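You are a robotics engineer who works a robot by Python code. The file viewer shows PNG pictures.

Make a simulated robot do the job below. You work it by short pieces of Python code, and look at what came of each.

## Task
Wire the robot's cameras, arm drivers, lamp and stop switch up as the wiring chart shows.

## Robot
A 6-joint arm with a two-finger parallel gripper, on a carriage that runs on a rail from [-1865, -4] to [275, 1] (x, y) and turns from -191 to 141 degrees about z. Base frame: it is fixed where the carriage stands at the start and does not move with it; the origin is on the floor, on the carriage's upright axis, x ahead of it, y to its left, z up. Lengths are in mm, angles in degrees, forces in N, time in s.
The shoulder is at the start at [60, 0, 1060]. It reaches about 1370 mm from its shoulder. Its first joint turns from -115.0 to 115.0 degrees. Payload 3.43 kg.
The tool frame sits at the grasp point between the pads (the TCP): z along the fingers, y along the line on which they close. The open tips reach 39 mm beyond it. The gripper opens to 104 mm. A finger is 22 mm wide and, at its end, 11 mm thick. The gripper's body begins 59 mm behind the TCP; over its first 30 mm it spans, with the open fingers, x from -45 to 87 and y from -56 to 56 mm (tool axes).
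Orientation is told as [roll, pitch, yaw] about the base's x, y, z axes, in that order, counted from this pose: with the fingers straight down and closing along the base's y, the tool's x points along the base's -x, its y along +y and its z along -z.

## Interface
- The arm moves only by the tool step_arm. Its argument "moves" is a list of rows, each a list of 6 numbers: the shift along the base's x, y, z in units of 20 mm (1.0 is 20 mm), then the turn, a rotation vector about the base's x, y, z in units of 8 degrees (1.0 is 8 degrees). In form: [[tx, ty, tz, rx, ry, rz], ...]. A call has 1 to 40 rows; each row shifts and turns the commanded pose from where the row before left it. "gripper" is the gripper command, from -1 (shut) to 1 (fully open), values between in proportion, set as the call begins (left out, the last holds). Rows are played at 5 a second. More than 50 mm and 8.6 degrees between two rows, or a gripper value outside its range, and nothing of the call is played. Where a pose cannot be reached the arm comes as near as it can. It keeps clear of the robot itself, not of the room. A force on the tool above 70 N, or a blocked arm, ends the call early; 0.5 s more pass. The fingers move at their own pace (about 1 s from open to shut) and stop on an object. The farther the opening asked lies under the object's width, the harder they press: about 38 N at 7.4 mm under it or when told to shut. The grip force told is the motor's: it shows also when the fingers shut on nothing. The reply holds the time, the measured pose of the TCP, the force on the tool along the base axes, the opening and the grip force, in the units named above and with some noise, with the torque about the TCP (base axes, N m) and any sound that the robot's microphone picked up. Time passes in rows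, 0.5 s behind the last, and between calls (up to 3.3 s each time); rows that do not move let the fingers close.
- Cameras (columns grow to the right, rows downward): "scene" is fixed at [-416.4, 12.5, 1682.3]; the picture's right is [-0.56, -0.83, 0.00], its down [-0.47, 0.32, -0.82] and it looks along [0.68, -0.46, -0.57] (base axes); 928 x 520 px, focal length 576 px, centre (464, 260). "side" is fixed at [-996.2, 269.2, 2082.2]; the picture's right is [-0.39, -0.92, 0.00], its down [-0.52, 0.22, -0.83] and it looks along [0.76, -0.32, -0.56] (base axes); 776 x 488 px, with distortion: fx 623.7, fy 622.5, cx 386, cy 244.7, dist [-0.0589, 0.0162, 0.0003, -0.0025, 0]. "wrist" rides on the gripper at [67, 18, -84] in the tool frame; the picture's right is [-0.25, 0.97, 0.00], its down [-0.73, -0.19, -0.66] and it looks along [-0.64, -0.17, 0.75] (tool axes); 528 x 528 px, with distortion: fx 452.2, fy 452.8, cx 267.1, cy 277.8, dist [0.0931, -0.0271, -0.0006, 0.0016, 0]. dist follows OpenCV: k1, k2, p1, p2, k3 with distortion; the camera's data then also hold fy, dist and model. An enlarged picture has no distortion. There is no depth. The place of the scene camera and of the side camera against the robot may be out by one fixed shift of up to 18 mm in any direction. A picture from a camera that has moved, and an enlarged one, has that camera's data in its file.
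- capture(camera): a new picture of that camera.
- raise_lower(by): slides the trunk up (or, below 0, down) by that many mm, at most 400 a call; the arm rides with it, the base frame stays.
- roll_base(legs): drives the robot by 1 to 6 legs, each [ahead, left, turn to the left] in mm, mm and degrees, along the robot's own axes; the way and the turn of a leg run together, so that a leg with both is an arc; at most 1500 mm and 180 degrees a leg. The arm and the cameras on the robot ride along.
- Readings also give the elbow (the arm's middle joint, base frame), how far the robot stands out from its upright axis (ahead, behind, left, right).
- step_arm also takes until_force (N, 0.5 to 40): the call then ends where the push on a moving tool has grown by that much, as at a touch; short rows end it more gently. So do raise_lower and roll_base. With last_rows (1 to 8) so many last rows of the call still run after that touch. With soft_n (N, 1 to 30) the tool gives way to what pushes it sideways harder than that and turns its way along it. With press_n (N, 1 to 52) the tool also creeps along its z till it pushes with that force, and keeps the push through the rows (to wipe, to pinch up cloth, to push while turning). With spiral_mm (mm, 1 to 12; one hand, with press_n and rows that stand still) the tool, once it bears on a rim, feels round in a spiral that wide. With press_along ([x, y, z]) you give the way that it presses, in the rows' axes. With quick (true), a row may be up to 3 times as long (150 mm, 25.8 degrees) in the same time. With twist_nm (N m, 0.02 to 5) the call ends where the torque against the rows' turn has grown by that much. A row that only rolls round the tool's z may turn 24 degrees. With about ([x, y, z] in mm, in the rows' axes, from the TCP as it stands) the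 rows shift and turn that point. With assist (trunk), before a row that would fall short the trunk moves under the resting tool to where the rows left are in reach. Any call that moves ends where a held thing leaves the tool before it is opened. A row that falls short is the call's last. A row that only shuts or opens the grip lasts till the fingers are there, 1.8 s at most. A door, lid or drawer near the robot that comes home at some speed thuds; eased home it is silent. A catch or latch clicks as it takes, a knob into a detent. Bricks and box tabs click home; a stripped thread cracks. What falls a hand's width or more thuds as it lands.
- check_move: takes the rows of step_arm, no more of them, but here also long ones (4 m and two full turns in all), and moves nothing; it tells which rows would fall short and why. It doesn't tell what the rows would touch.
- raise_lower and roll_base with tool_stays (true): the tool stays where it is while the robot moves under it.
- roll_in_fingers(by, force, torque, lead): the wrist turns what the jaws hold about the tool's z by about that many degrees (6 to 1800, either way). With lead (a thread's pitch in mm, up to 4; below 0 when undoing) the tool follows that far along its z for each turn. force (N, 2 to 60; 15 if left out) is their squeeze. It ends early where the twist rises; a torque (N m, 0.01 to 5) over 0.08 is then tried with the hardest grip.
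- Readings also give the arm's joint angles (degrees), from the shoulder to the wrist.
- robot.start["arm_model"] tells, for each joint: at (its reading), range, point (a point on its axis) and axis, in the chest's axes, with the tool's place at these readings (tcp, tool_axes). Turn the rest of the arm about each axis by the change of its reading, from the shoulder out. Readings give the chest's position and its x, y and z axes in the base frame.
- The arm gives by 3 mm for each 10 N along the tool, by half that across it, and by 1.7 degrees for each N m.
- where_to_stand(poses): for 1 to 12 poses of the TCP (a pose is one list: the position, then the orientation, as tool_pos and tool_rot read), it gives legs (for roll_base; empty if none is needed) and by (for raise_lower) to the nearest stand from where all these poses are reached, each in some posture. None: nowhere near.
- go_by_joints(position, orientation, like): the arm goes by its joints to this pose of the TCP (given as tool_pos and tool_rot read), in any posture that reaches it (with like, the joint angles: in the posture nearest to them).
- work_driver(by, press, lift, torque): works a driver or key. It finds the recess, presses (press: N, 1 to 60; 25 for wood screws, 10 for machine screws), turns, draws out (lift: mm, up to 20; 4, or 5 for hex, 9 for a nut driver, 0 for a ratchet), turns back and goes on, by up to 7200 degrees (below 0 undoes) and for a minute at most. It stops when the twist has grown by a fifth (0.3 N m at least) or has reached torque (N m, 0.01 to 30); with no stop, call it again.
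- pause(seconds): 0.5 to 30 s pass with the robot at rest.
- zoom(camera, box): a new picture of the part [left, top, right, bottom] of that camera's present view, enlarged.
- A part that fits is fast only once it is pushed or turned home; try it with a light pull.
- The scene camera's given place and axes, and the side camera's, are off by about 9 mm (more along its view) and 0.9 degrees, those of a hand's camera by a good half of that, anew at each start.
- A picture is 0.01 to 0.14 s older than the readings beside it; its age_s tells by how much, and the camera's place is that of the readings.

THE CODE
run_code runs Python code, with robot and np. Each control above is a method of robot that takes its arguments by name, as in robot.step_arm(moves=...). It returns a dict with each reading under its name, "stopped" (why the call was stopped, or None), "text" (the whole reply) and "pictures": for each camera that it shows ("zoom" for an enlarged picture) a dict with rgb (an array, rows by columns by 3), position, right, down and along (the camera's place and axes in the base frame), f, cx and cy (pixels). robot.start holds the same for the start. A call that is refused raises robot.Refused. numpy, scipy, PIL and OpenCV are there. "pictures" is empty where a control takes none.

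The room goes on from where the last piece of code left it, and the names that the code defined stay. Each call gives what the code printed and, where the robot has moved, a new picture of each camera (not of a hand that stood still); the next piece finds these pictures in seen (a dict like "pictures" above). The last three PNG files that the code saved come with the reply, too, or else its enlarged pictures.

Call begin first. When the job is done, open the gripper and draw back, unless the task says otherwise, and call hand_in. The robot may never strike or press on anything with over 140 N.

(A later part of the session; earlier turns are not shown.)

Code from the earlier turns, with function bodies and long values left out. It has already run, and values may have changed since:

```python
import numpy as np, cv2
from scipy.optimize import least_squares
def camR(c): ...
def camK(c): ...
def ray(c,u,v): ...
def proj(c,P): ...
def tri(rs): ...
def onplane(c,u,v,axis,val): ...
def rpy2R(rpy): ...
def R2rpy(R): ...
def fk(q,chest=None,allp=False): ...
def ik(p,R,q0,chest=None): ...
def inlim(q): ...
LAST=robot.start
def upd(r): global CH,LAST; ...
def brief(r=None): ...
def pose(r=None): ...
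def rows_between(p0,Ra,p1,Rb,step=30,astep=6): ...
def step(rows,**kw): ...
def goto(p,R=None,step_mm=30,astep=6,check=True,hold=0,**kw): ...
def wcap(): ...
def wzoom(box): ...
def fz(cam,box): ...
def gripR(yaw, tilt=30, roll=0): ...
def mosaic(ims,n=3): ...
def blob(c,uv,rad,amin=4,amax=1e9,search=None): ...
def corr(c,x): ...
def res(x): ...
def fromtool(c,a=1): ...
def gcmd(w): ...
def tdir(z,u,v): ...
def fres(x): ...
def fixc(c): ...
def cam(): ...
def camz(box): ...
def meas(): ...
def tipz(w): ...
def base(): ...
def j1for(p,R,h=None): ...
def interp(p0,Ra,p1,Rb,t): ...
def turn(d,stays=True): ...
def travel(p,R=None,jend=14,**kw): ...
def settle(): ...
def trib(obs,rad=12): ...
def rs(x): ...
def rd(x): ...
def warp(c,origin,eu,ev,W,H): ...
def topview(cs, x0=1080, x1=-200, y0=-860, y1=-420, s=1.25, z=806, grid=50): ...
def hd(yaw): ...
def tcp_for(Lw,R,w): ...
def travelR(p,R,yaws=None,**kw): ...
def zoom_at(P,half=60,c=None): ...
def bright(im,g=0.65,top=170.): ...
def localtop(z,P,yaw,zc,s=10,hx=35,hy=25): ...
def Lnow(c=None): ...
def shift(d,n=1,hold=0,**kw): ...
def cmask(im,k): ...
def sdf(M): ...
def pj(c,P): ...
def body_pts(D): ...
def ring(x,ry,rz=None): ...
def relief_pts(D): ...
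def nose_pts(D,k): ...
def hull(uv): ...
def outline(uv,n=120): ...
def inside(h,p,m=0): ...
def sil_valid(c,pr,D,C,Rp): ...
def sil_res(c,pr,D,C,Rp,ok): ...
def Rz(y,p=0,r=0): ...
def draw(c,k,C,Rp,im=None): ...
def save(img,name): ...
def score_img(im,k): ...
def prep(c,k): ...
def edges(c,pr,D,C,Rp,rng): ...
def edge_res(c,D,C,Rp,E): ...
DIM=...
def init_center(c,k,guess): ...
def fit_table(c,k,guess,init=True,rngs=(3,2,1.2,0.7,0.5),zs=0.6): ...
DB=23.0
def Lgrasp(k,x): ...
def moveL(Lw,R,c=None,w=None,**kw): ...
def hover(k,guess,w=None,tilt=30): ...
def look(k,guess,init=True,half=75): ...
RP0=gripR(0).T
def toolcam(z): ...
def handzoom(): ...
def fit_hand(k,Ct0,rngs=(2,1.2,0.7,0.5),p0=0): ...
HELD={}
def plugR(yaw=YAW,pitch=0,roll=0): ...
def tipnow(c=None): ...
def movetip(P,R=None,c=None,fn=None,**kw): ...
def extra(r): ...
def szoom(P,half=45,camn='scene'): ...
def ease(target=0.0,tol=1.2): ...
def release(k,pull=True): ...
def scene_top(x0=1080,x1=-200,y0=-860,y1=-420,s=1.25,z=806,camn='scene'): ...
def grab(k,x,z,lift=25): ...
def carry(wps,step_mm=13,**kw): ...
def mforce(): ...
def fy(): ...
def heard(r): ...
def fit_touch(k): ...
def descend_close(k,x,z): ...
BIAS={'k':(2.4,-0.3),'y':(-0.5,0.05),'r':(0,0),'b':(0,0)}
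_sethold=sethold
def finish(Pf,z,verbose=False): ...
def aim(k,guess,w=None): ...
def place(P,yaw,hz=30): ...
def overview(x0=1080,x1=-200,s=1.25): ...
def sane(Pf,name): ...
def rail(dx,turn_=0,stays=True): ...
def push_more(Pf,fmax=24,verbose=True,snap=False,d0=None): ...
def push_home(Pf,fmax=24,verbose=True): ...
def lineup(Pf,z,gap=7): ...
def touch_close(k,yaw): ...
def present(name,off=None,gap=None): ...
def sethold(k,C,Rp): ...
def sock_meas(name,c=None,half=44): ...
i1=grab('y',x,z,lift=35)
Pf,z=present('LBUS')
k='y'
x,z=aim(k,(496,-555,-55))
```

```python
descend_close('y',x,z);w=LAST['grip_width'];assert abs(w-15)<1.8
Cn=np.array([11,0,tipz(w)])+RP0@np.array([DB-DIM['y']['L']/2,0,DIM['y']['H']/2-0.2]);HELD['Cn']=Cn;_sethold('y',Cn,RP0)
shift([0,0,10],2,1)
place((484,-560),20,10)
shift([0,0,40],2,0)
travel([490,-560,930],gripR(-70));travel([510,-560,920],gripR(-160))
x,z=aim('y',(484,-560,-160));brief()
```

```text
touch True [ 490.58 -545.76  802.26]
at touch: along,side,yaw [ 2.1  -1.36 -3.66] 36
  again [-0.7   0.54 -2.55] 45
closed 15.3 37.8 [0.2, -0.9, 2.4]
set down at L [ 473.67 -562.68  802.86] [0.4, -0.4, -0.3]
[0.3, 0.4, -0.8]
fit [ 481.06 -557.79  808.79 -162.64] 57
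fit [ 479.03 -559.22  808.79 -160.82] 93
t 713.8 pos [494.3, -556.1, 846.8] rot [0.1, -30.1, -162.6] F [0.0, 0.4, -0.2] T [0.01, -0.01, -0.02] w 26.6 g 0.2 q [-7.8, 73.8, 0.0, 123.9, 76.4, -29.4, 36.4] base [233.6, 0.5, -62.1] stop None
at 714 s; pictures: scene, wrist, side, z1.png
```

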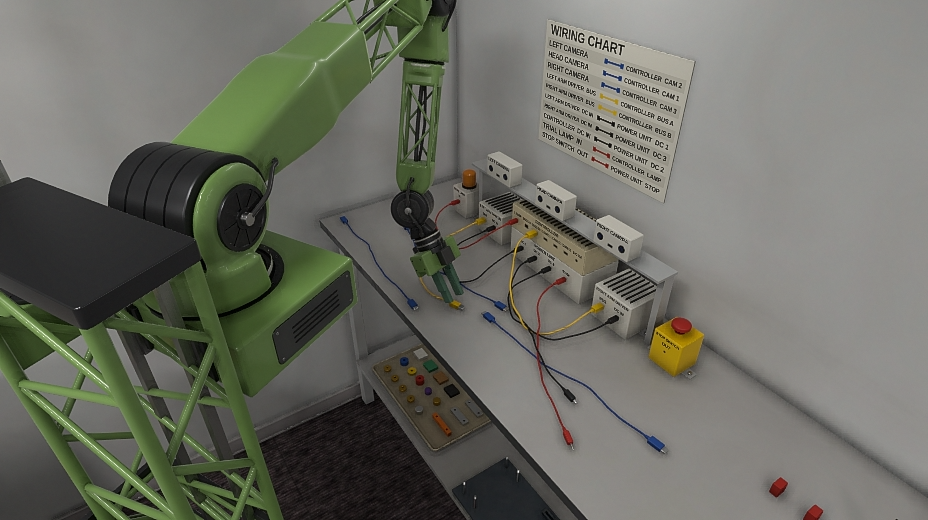

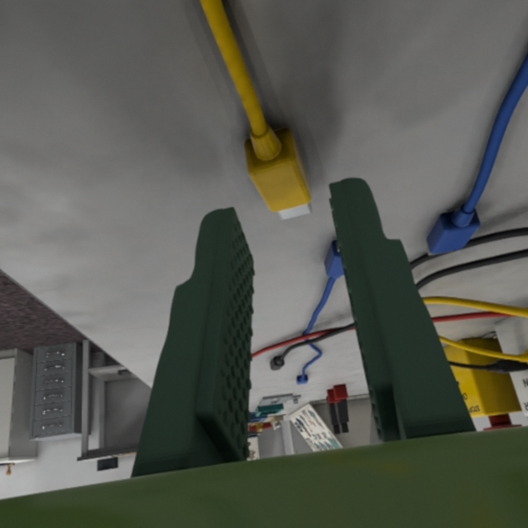

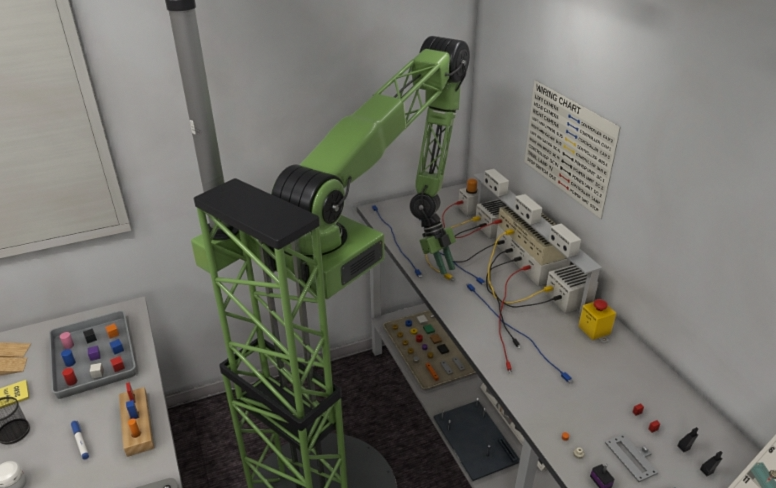

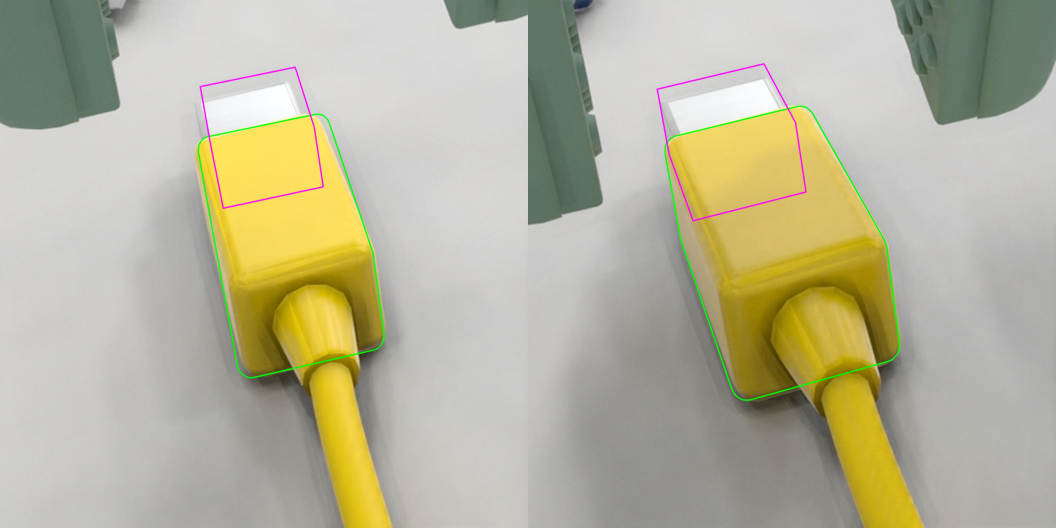

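```python
i1=grab('y',x,z,lift=35);save(np.hstack([HELD['im'],i1]),'z3.png')
carry([([480,-600,900],-140),([525,-690,935],-100),([534,-755,928],-90)])
Pf,z=present('BUSA');sane(Pf,'BUSA');brief()
save(bright(szoom(Pf+[0,30,0],30)['rgb'],0.8,200),'z2.png')
```

```text
touch True [ 488.24 -556.62  801.06]
at touch: along,side,yaw [ 1.47 -0.89  1.31] 97
  again [0.17 0.76 1.35] 96
closed 15.0 37.9 [-0.4, 0.4, 1.2]
hand fit d(along,up,pitch,y) [-0.2  -0.03  0.31 -0.03] n 2 0
held [-0.09  0.12 21.78] nominal [-0.28  0.   21.86] [0.7, 0.1, 0.5]
hand fit d(along,up,pitch,y) [-0.22 -0.05  4.58 -0.02] n 6 3
tip change in hand [-0.09  0.    2.1 ]
BUSA on plane [ 529.42 -807.6   917.52] size [12.99  9.08] size depth -1.3 fused [ 529.51 -806.81  917.78]
tip-socket [ 4.6  23.18  0.81] [0.3, -0.2, -0.6]
t 728.4 pos [533.3, -743.7, 933.5] rot [-0.1, -30.2, -90.0] F [0.3, -0.2, -0.6] T [0.02, 0.04, -0.02] w 14.6 g 37.8 q [2.3, 65.5, 0.0, 120.5, 22.0, -35.8, 4.3] base [233.6, 0.5, -62.1] stop None
at 728 s; pictures: scene, wrist, side, z3.png, z1.png, z2.png
```

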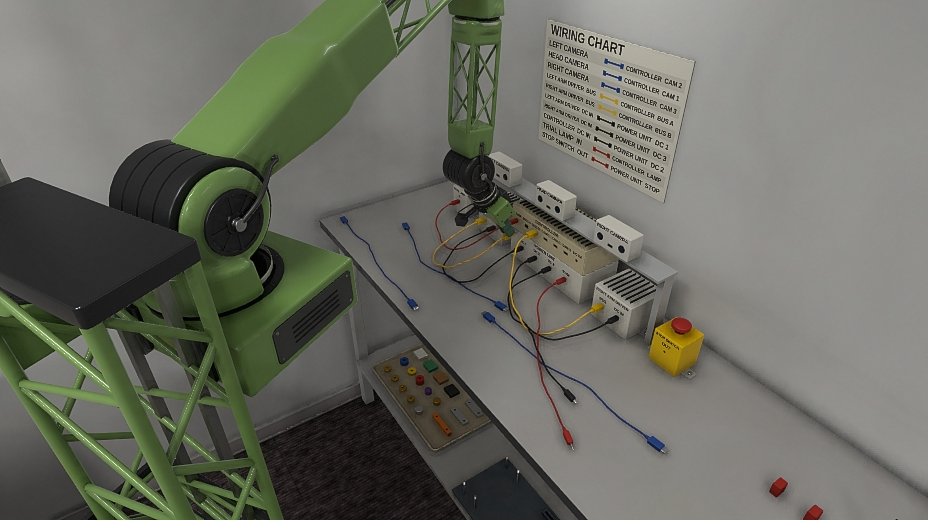

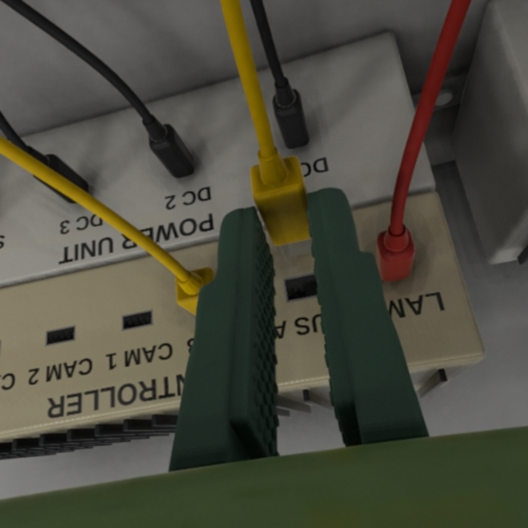

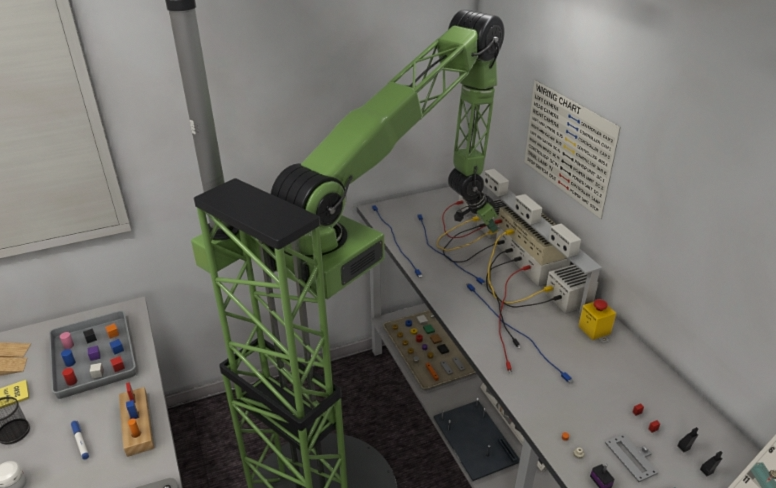

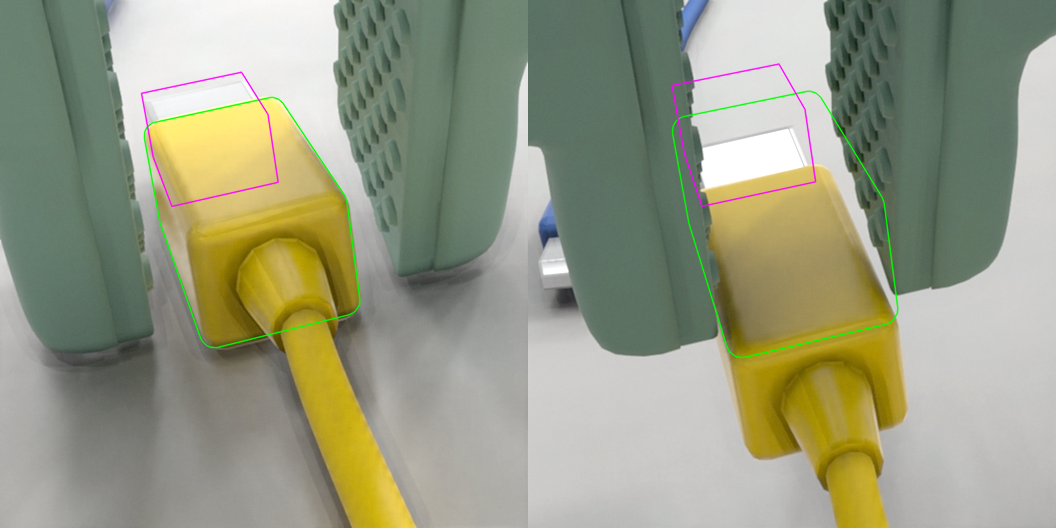

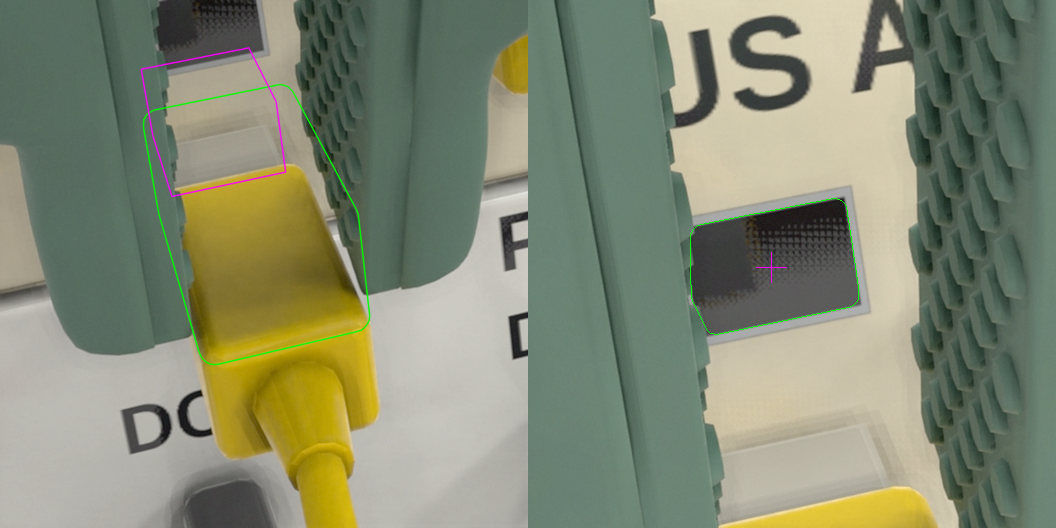

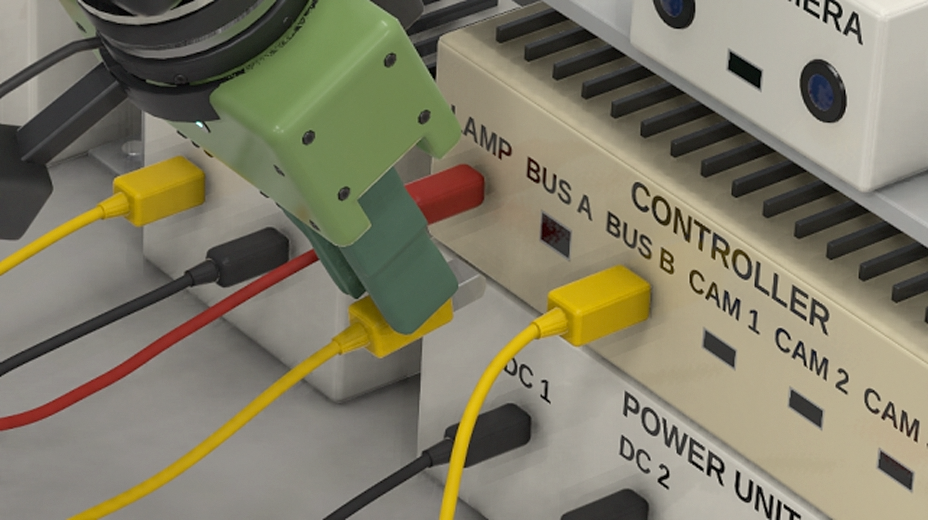

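```python
_sethold('y',HELD['Cn'],RP0)
carry([([530,-700,930],-100),([480,-600,890],-140),([457,-570,840],-160)],step_mm=9)
save(bright(camz([195,100,375,280])['rgb'])[::-1,::-1],'z3.png')
r=shift([0,0,-34],34,until_force=1.5);print(r['stopped'],Lnow(),LAST['grip_width'])
step([[0]*6]*3,gripper=gcmd(22));shift([0,0,40],4,1)
x,z=aim('y',(484,-560,-160));brief()
```

```text
stopped in row 23: the force on the tool changed by as much as was asked; the commanded pose now lies on the row's line, as far along as the tool got [ 492.   -556.97  814.03] 14.6
fit [ 484.04 -557.24  808.79 -161.3 ] 67
fit [ 482.17 -558.77  808.79 -159.35] 100
t 744.7 pos [497.4, -556.7, 848.4] rot [0.2, -30.1, -161.7] F [-0.2, -0.8, -0.2] T [0.02, 0.01, 0.0] w 26.4 g 0.1 q [-8.2, 73.8, 0.0, 123.8, 76.2, -29.5, 36.0] base [233.6, 0.5, -62.1] stop None
at 745 s; pictures: scene, wrist, side, z3.png, z1.png
```

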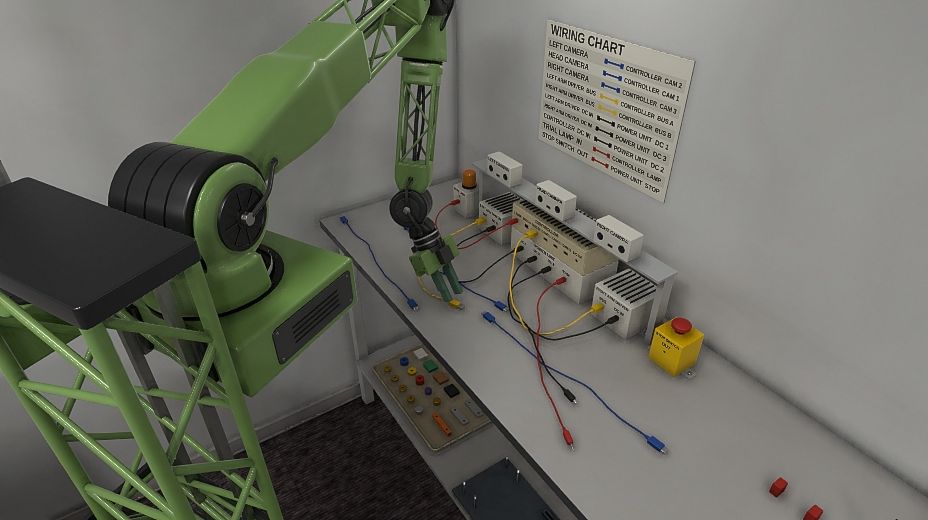

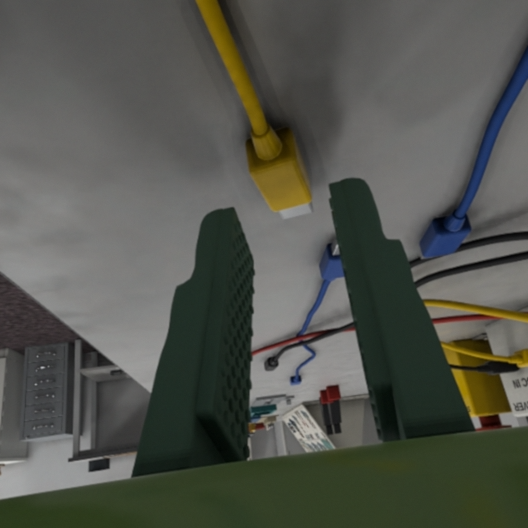

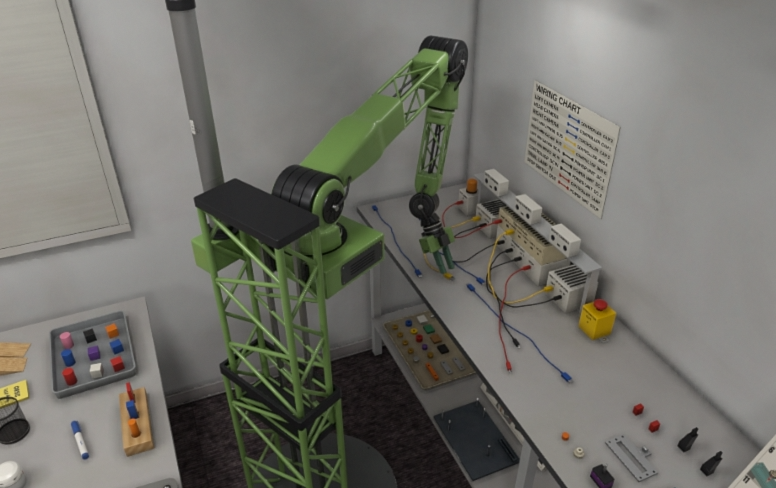

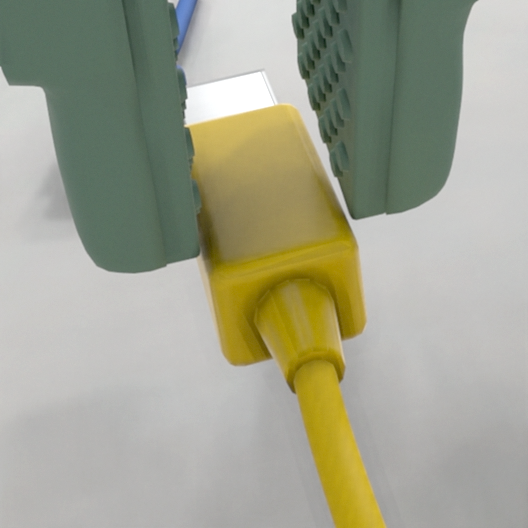

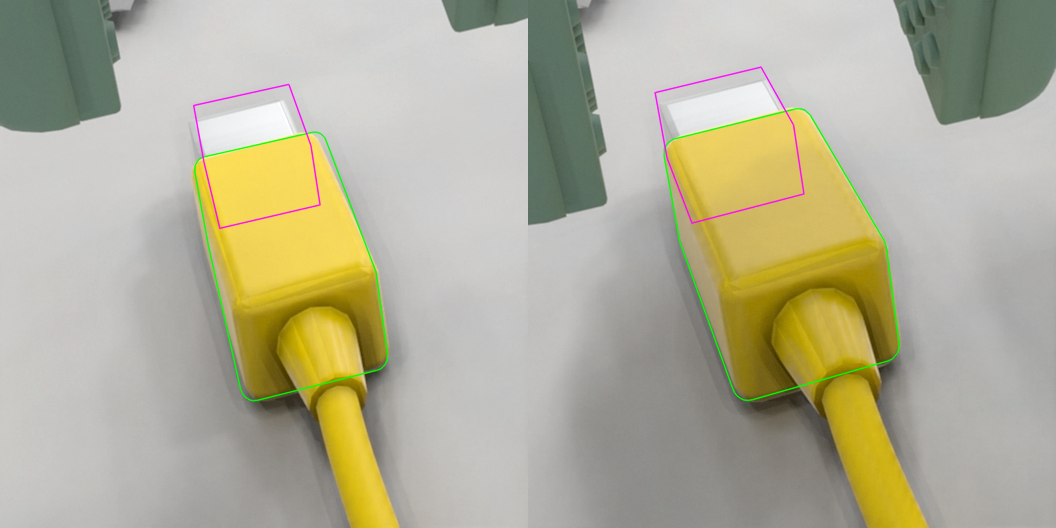

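```python
def fit_hand(k,Ct0,rngs=(2,1.2,0.7,0.5),p0=0):
    hz=toolcam(camz([205,135,365,295]));pr=prep(hz,k);D=DIM[k]
    def un(x): return np.array([Ct0[0],0.15,Ct0[2]])+RP0@np.array([x[0],x[3],x[1]]),RP0@Rz(0,x[2])
    x=np.array([0,0,p0,0.])
    for rng in rngs:
        E=edges(hz,pr,D,*un(x),rng)
        s_=least_squares(lambda x:np.r_[edge_res(hz,D,*un(x),E),x[0]/1.0*0.6,x[1]/0.5*0.6,x[2]/4*0.6,x[3]/0.3],x,loss='soft_l1',f_scale=0.25);x=s_.x
    C,Rp=un(x);n=int((np.abs(s_.fun[:-4])<0.25).sum());print('hand fit d(along,up,pitch,y)',x,'n',len(E[0]),n)
    im=draw(hz,k,C,Rp)[::-1,::-1]
    if n<12 or abs(x[2]+BIAS[k][0])>4: save(im,'z1.png');raise RuntimeError('hold doubtful')
    return C,Rp,im
def grab(k,x,z,lift=25):
    descend_close(k,x,z);w=LAST['grip_width']
    if abs(w-DIM[k]['W'])>1.8: raise RuntimeError('odd width %s'%w)
    step([[0]*6]*2);shift([0,0,lift],int(np.ceil(lift/4)),1)
    Cn=np.array([11,0,tipz(w)])+RP0@np.array([DB-DIM[k]['L']/2,0,DIM[k]['H']/2-0.2]);HELD['Cn']=Cn;_sethold(k,Cn,RP0)
    C,Rp,im=fit_hand(k,Cn,rngs=(2.5,1.5,1,0.7,0.5));sethold(k,C,Rp);return im
i1=grab('y',x,z,lift=35);save(np.hstack([HELD['im'],i1]),'z3.png')
carry([([480,-600,900],-140),([525,-690,935],-100),([534,-755,928],-90)],step_mm=9)
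Pf,z=present('BUSA',off=8);sane(Pf,'BUSA');brief()
```

```text
touch True [ 491.57 -556.52  802.87]
at touch: along,side,yaw [-0.2   0.55  0.44] 93
closed 14.6 38.3 [-0.5, -0.6, 1.8]
hand fit d(along,up,pitch,y) [-0.12 -0.73  0.15  0.01] n 39 36
hand fit d(along,up,pitch,y) [-0.25 -0.66 -0.07  0.  ] n 43 41
tip change in hand [-0.13  0.   -0.03]
BUSA on plane [ 530.01 -807.6   917.39] size [12.99  9.08] size depth -1.4 fused [ 530.11 -806.78  917.67]
tip-socket [ 5.82 23.68  0.  ] [0.0, -0.2, 0.0]
t 759.6 pos [536.5, -742.9, 936.0] rot [-0.2, -30.4, -90.4] F [0.0, -0.2, 0.0] T [0.0, 0.0, 0.0] w 15.4 g 38.1 q [2.1, 65.3, 0.0, 120.5, 22.8, -35.6, 4.0] base [233.6, 0.5, -62.1] stop None
at 760 s; pictures: scene, wrist, side, z3.png, z1.png
```

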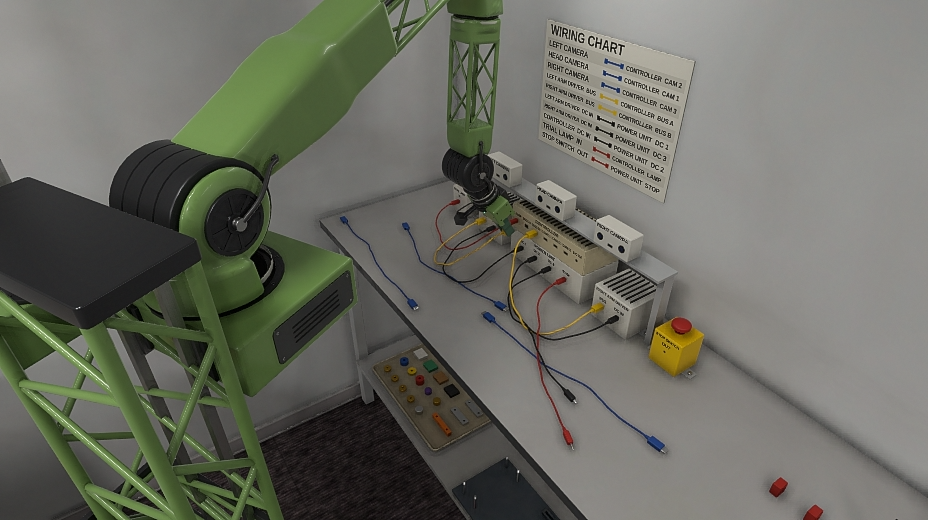

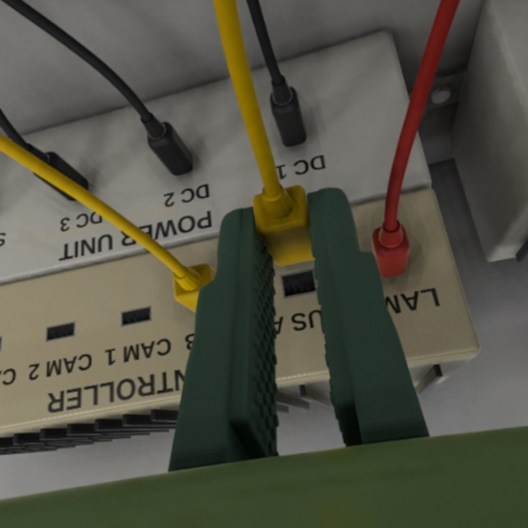

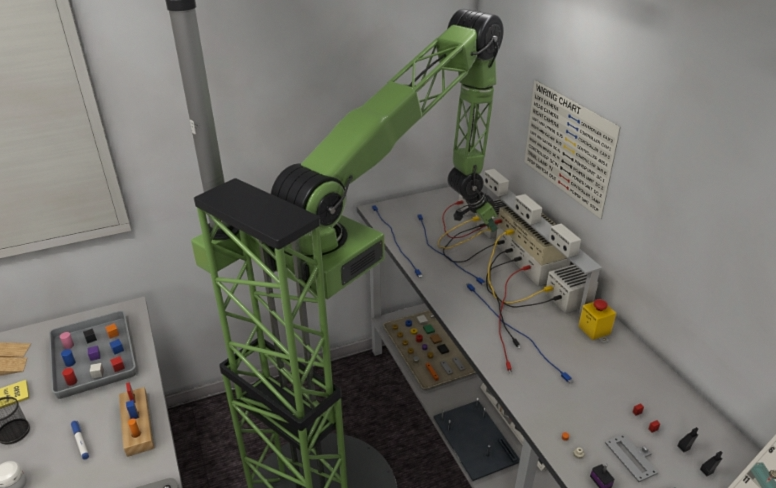

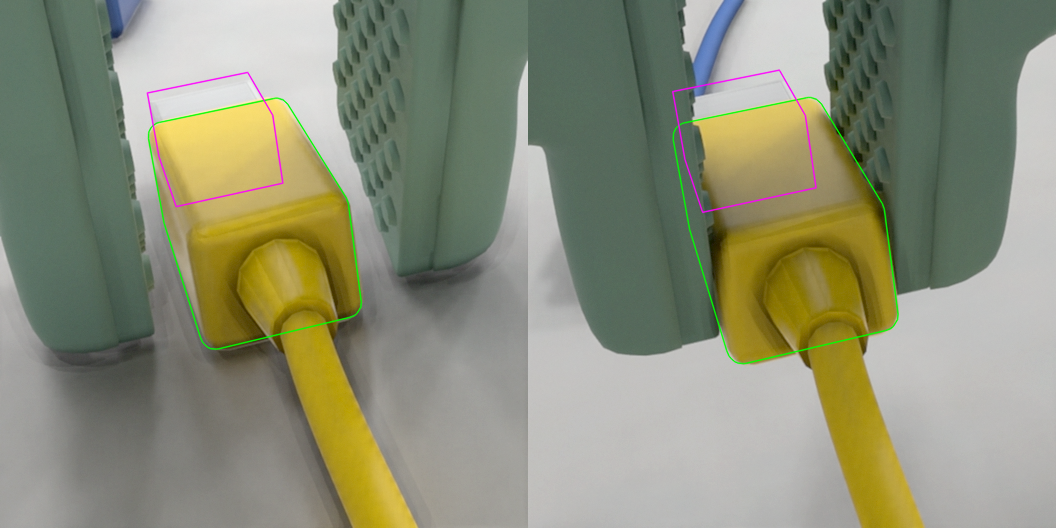

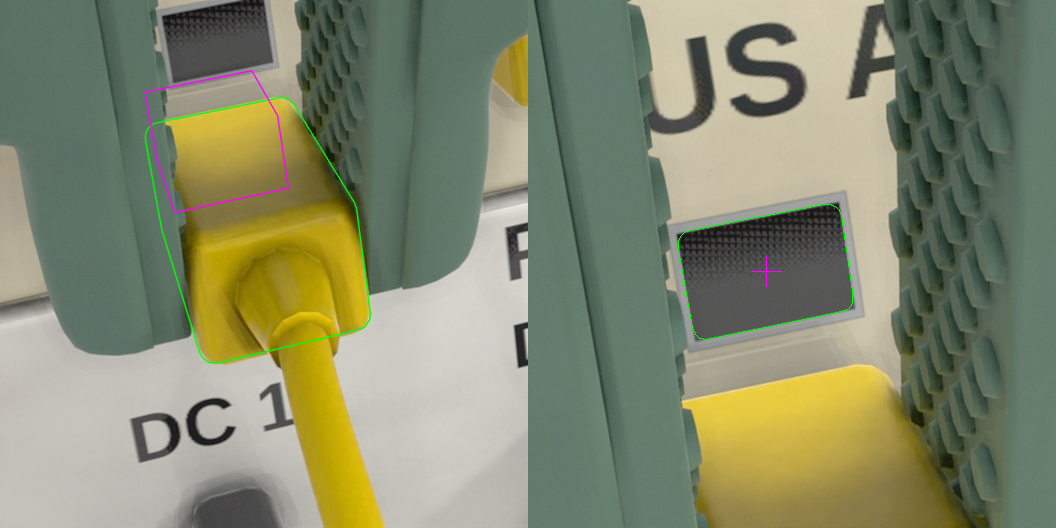

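```python
if finish(Pf,z):
    travel([740,-620,1090],gripR(-80),gripper=gcmd(24),jend=18);save(scene_top(1000,-100,s=1.45),'z1.png')
    save(bright(szoom([420,-660,830],40)['rgb'],0.8,200),'z3.png')
```

```text
lined up [-1.7   7.7   0.79] [0.5, -0.1, 0.4] None
first touch at depth 6.1 []
RESULT home depth 16.1 [ -1.   -16.05  -0.22] [-1.34 18.31 -0.98]
pull test -3.9 N, moved 0.3 ['mean force: [0.4, -3.9, -0.39]']
open 20.9 [-0.5, -0.1, -0.4]
back [-0.9, 0.4, -0.1] []
at 790 s; pictures: scene, wrist, side, z2.png, z1.png, z3.png
```

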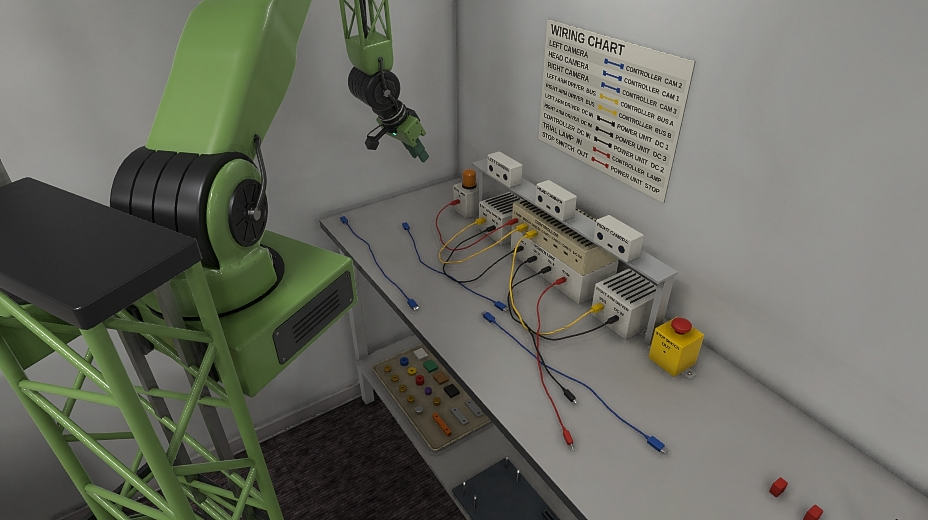

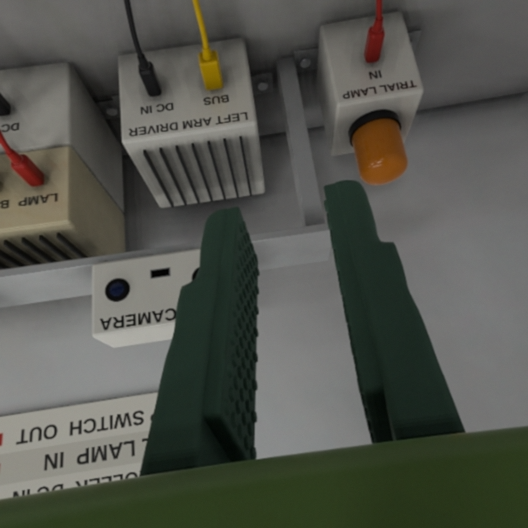

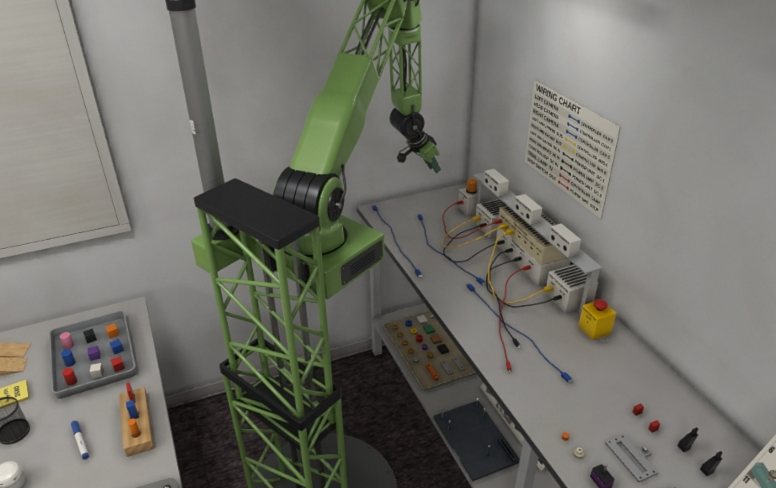

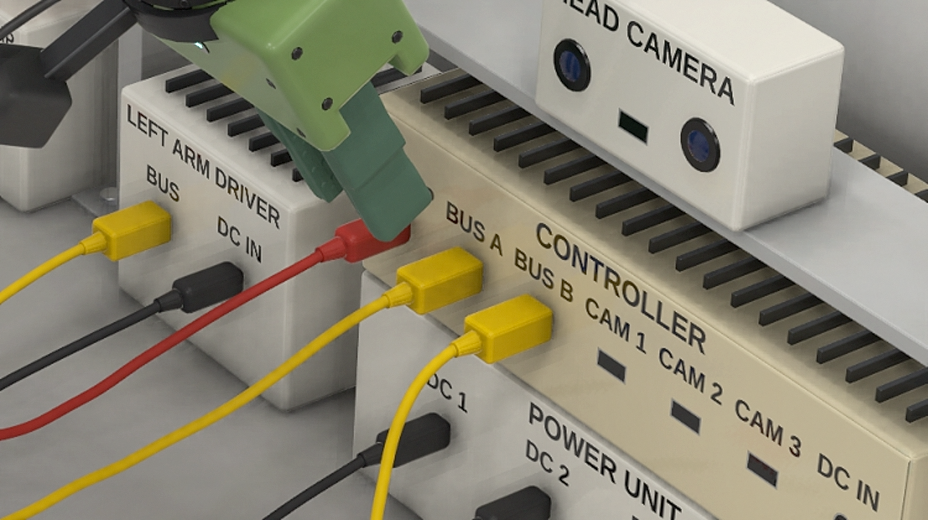

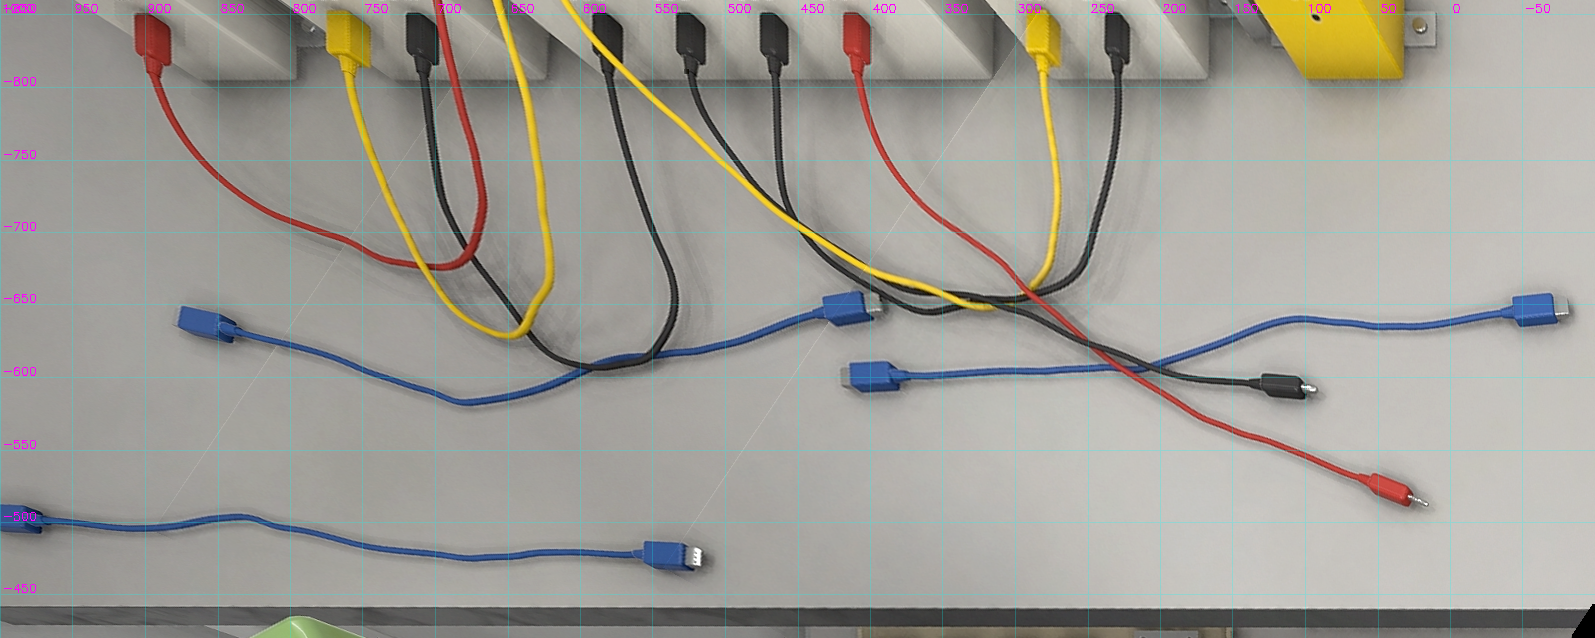

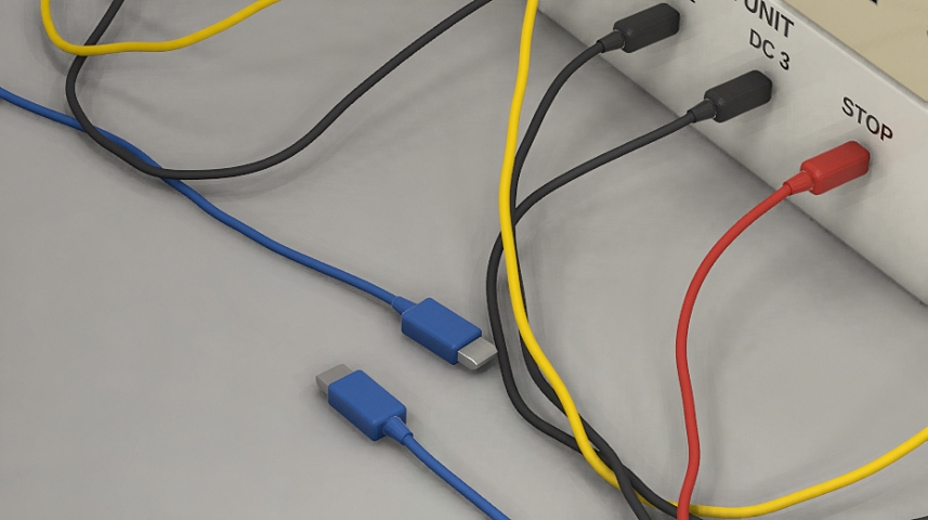

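```python
save(bright(szoom([560,-800,890],26)['rgb'],0.8,200),'z1.png')
save(bright(camz([0,110,120,230])['rgb'])[::-1,::-1],'z2.png')
```

```text
at 790 s; pictures: z1.png, z2.png
```

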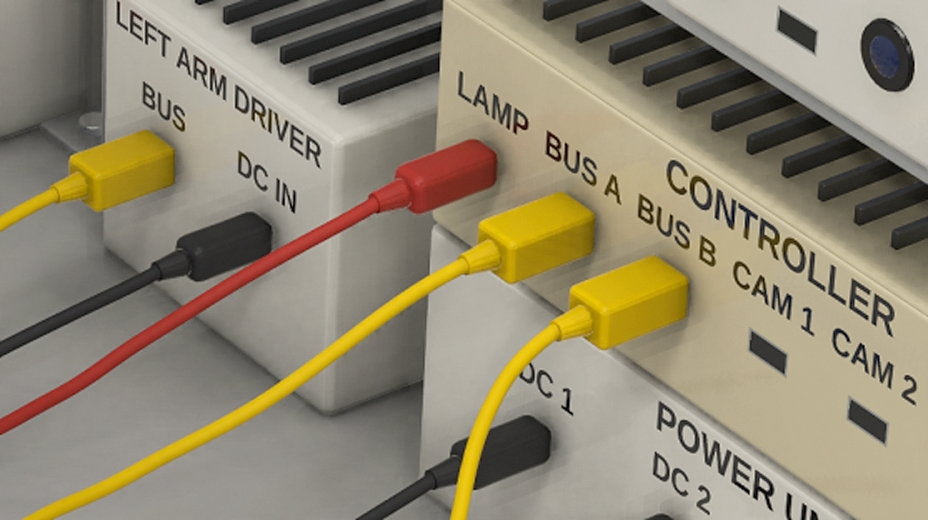

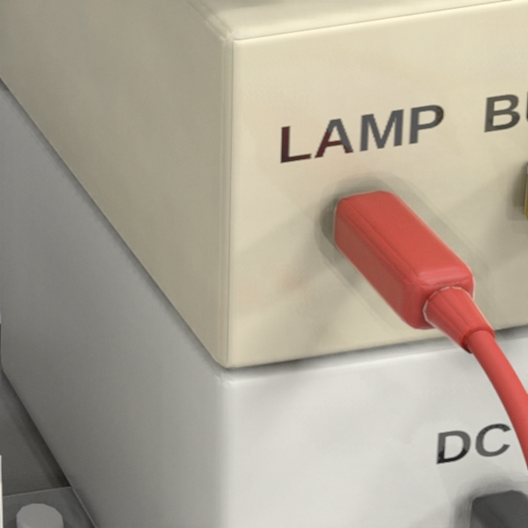

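```python
travel([520,-620,960],gripR(-172))
k='b';x,z=aim(k,(416,-647,-172),w=25);brief()
save(bright(szoom([420,-660,815],25)['rgb'],0.8,200),'z2.png')
```

```text
fit [ 417.97 -646.2   807.24 -170.94] 96
fit [ 421.3  -645.97  807.22 -171.46] 58
t 795.9 pos [429.4, -645.3, 843.0] rot [-0.2, -30.1, -170.7] F [-0.6, 0.9, -0.4] T [-0.02, -0.01, -0.01] w 24.6 g 0.0 q [2.1, 73.3, 0.0, 116.8, 89.0, -28.6, 20.1] base [233.6, 0.5, -62.1] stop None
at 796 s; pictures: scene, wrist, side, z1.png, z2.png
```

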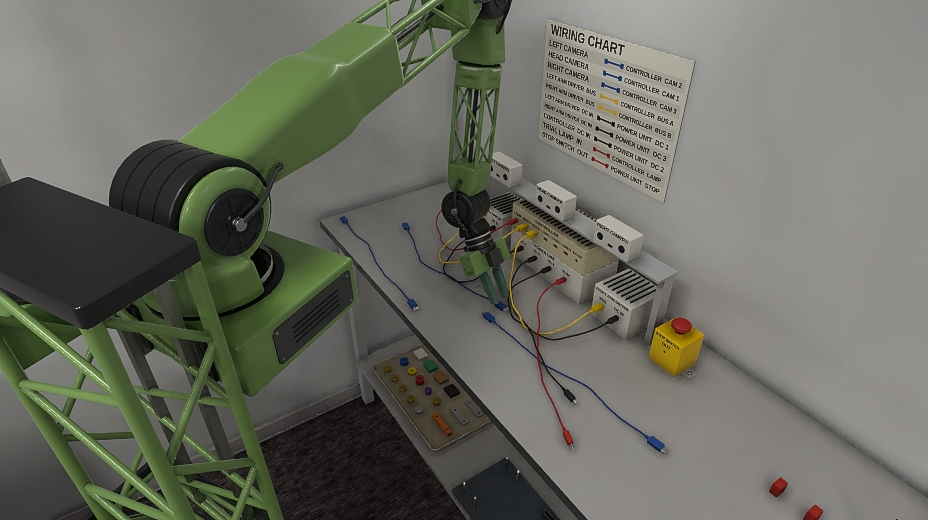

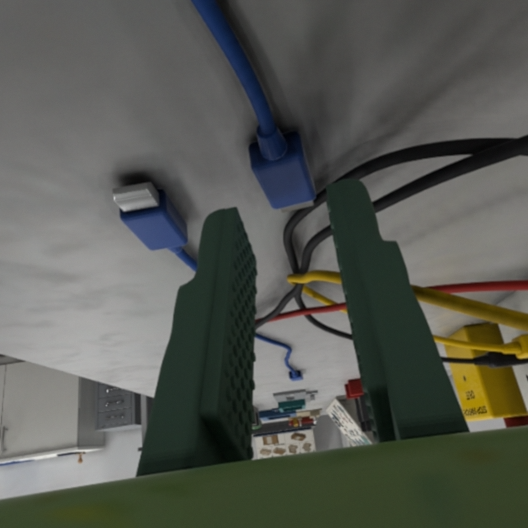

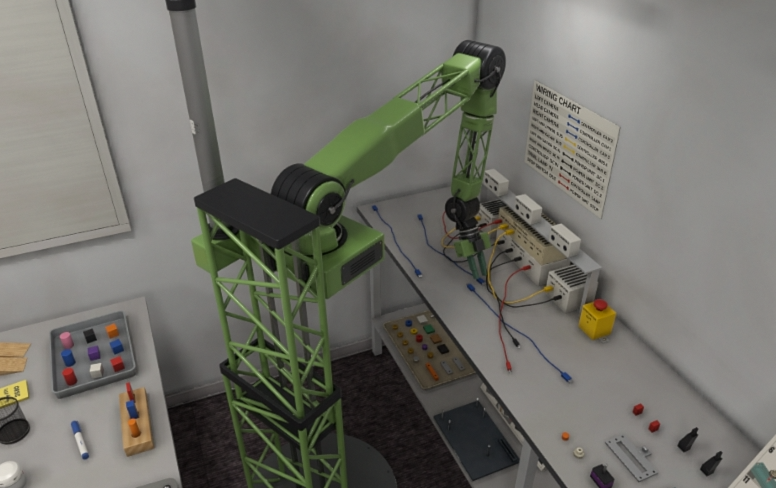

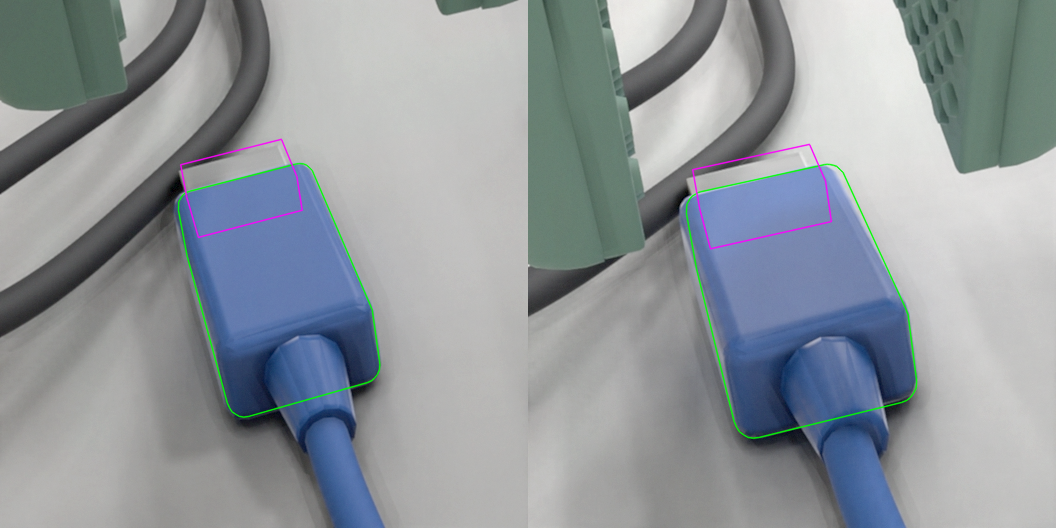

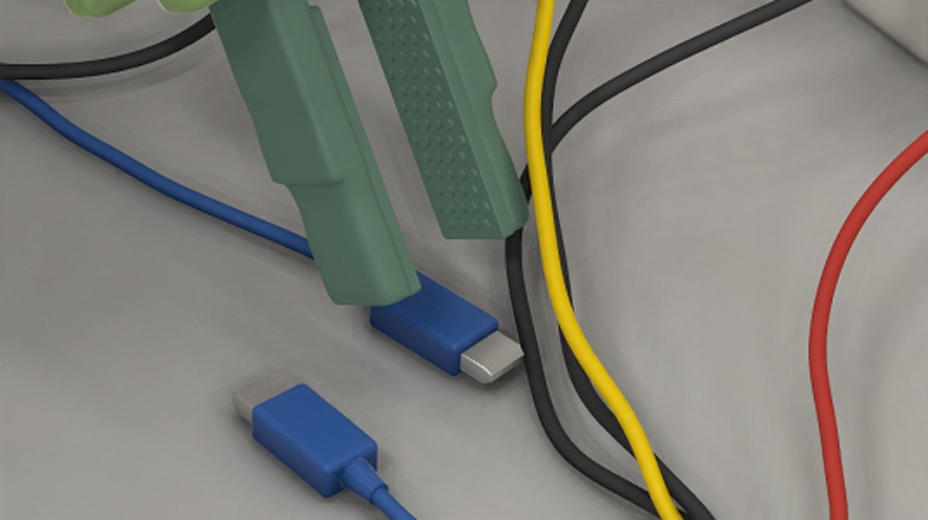

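```python
DIM['b'].update(W=15.9,H=9.6)
descend_close('b',x,z);w=LAST['grip_width'];assert abs(w-16)<1.5
Cn=np.array([11,0,tipz(w)])+RP0@np.array([DB-DIM['b']['L']/2,0,DIM['b']['H']/2-0.2]);HELD['Cn']=Cn;_sethold('b',Cn,RP0)
step([[0]*6]*2);shift([10,14,6],5,0);shift([0,5,16],4,1)
C,Rp,i1=fit_hand('b',Cn,rngs=(2.5,1.5,1,0.7,0.5));sethold('b',C,Rp);save(np.hstack([HELD['im'],i1]),'z3.png')
carry([([415,-545,835],-178),([430,-545,900],-170),([425,-660,940],-125),([424,-750,928],-92)],step_mm=10)
Pf,z=present('CAM2',off=7.5);sane(Pf,'CAM2');brief()
```

```text
touch True [ 426.83 -646.24  802.1 ]
at touch: along,side,yaw [ 0.86 -0.8   0.98] 78
closed 16.1 38.0 [-0.6, 0.6, 2.2]
hand fit d(along,up,pitch,y) [ 0.1  -0.24  0.15  0.06] n 40 39
hand fit d(along,up,pitch,y) [ 0.1  -0.31  0.33  0.1 ] n 46 46
tip change in hand [0.01 0.   0.  ]
CAM2 on plane [ 417.48 -807.6   919.21] size [13.21  5.66] size depth None fused [ 417.33 -808.75  918.8 ]
tip-socket [ 7.67 25.69 -0.35] [-0.5, -0.6, -0.6]
t 814.7 pos [427.6, -750.2, 936.7] rot [-0.1, -30.0, -90.4] F [-0.5, -0.6, -0.6] T [0.01, -0.01, 0.0] w 16.1 g 38.3 q [11.7, 65.3, 0.0, 124.6, 13.0, -39.6, 4.3] base [233.6, 0.5, -62.1] stop None
at 815 s; pictures: scene, wrist, side, z3.png, z1.png
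```

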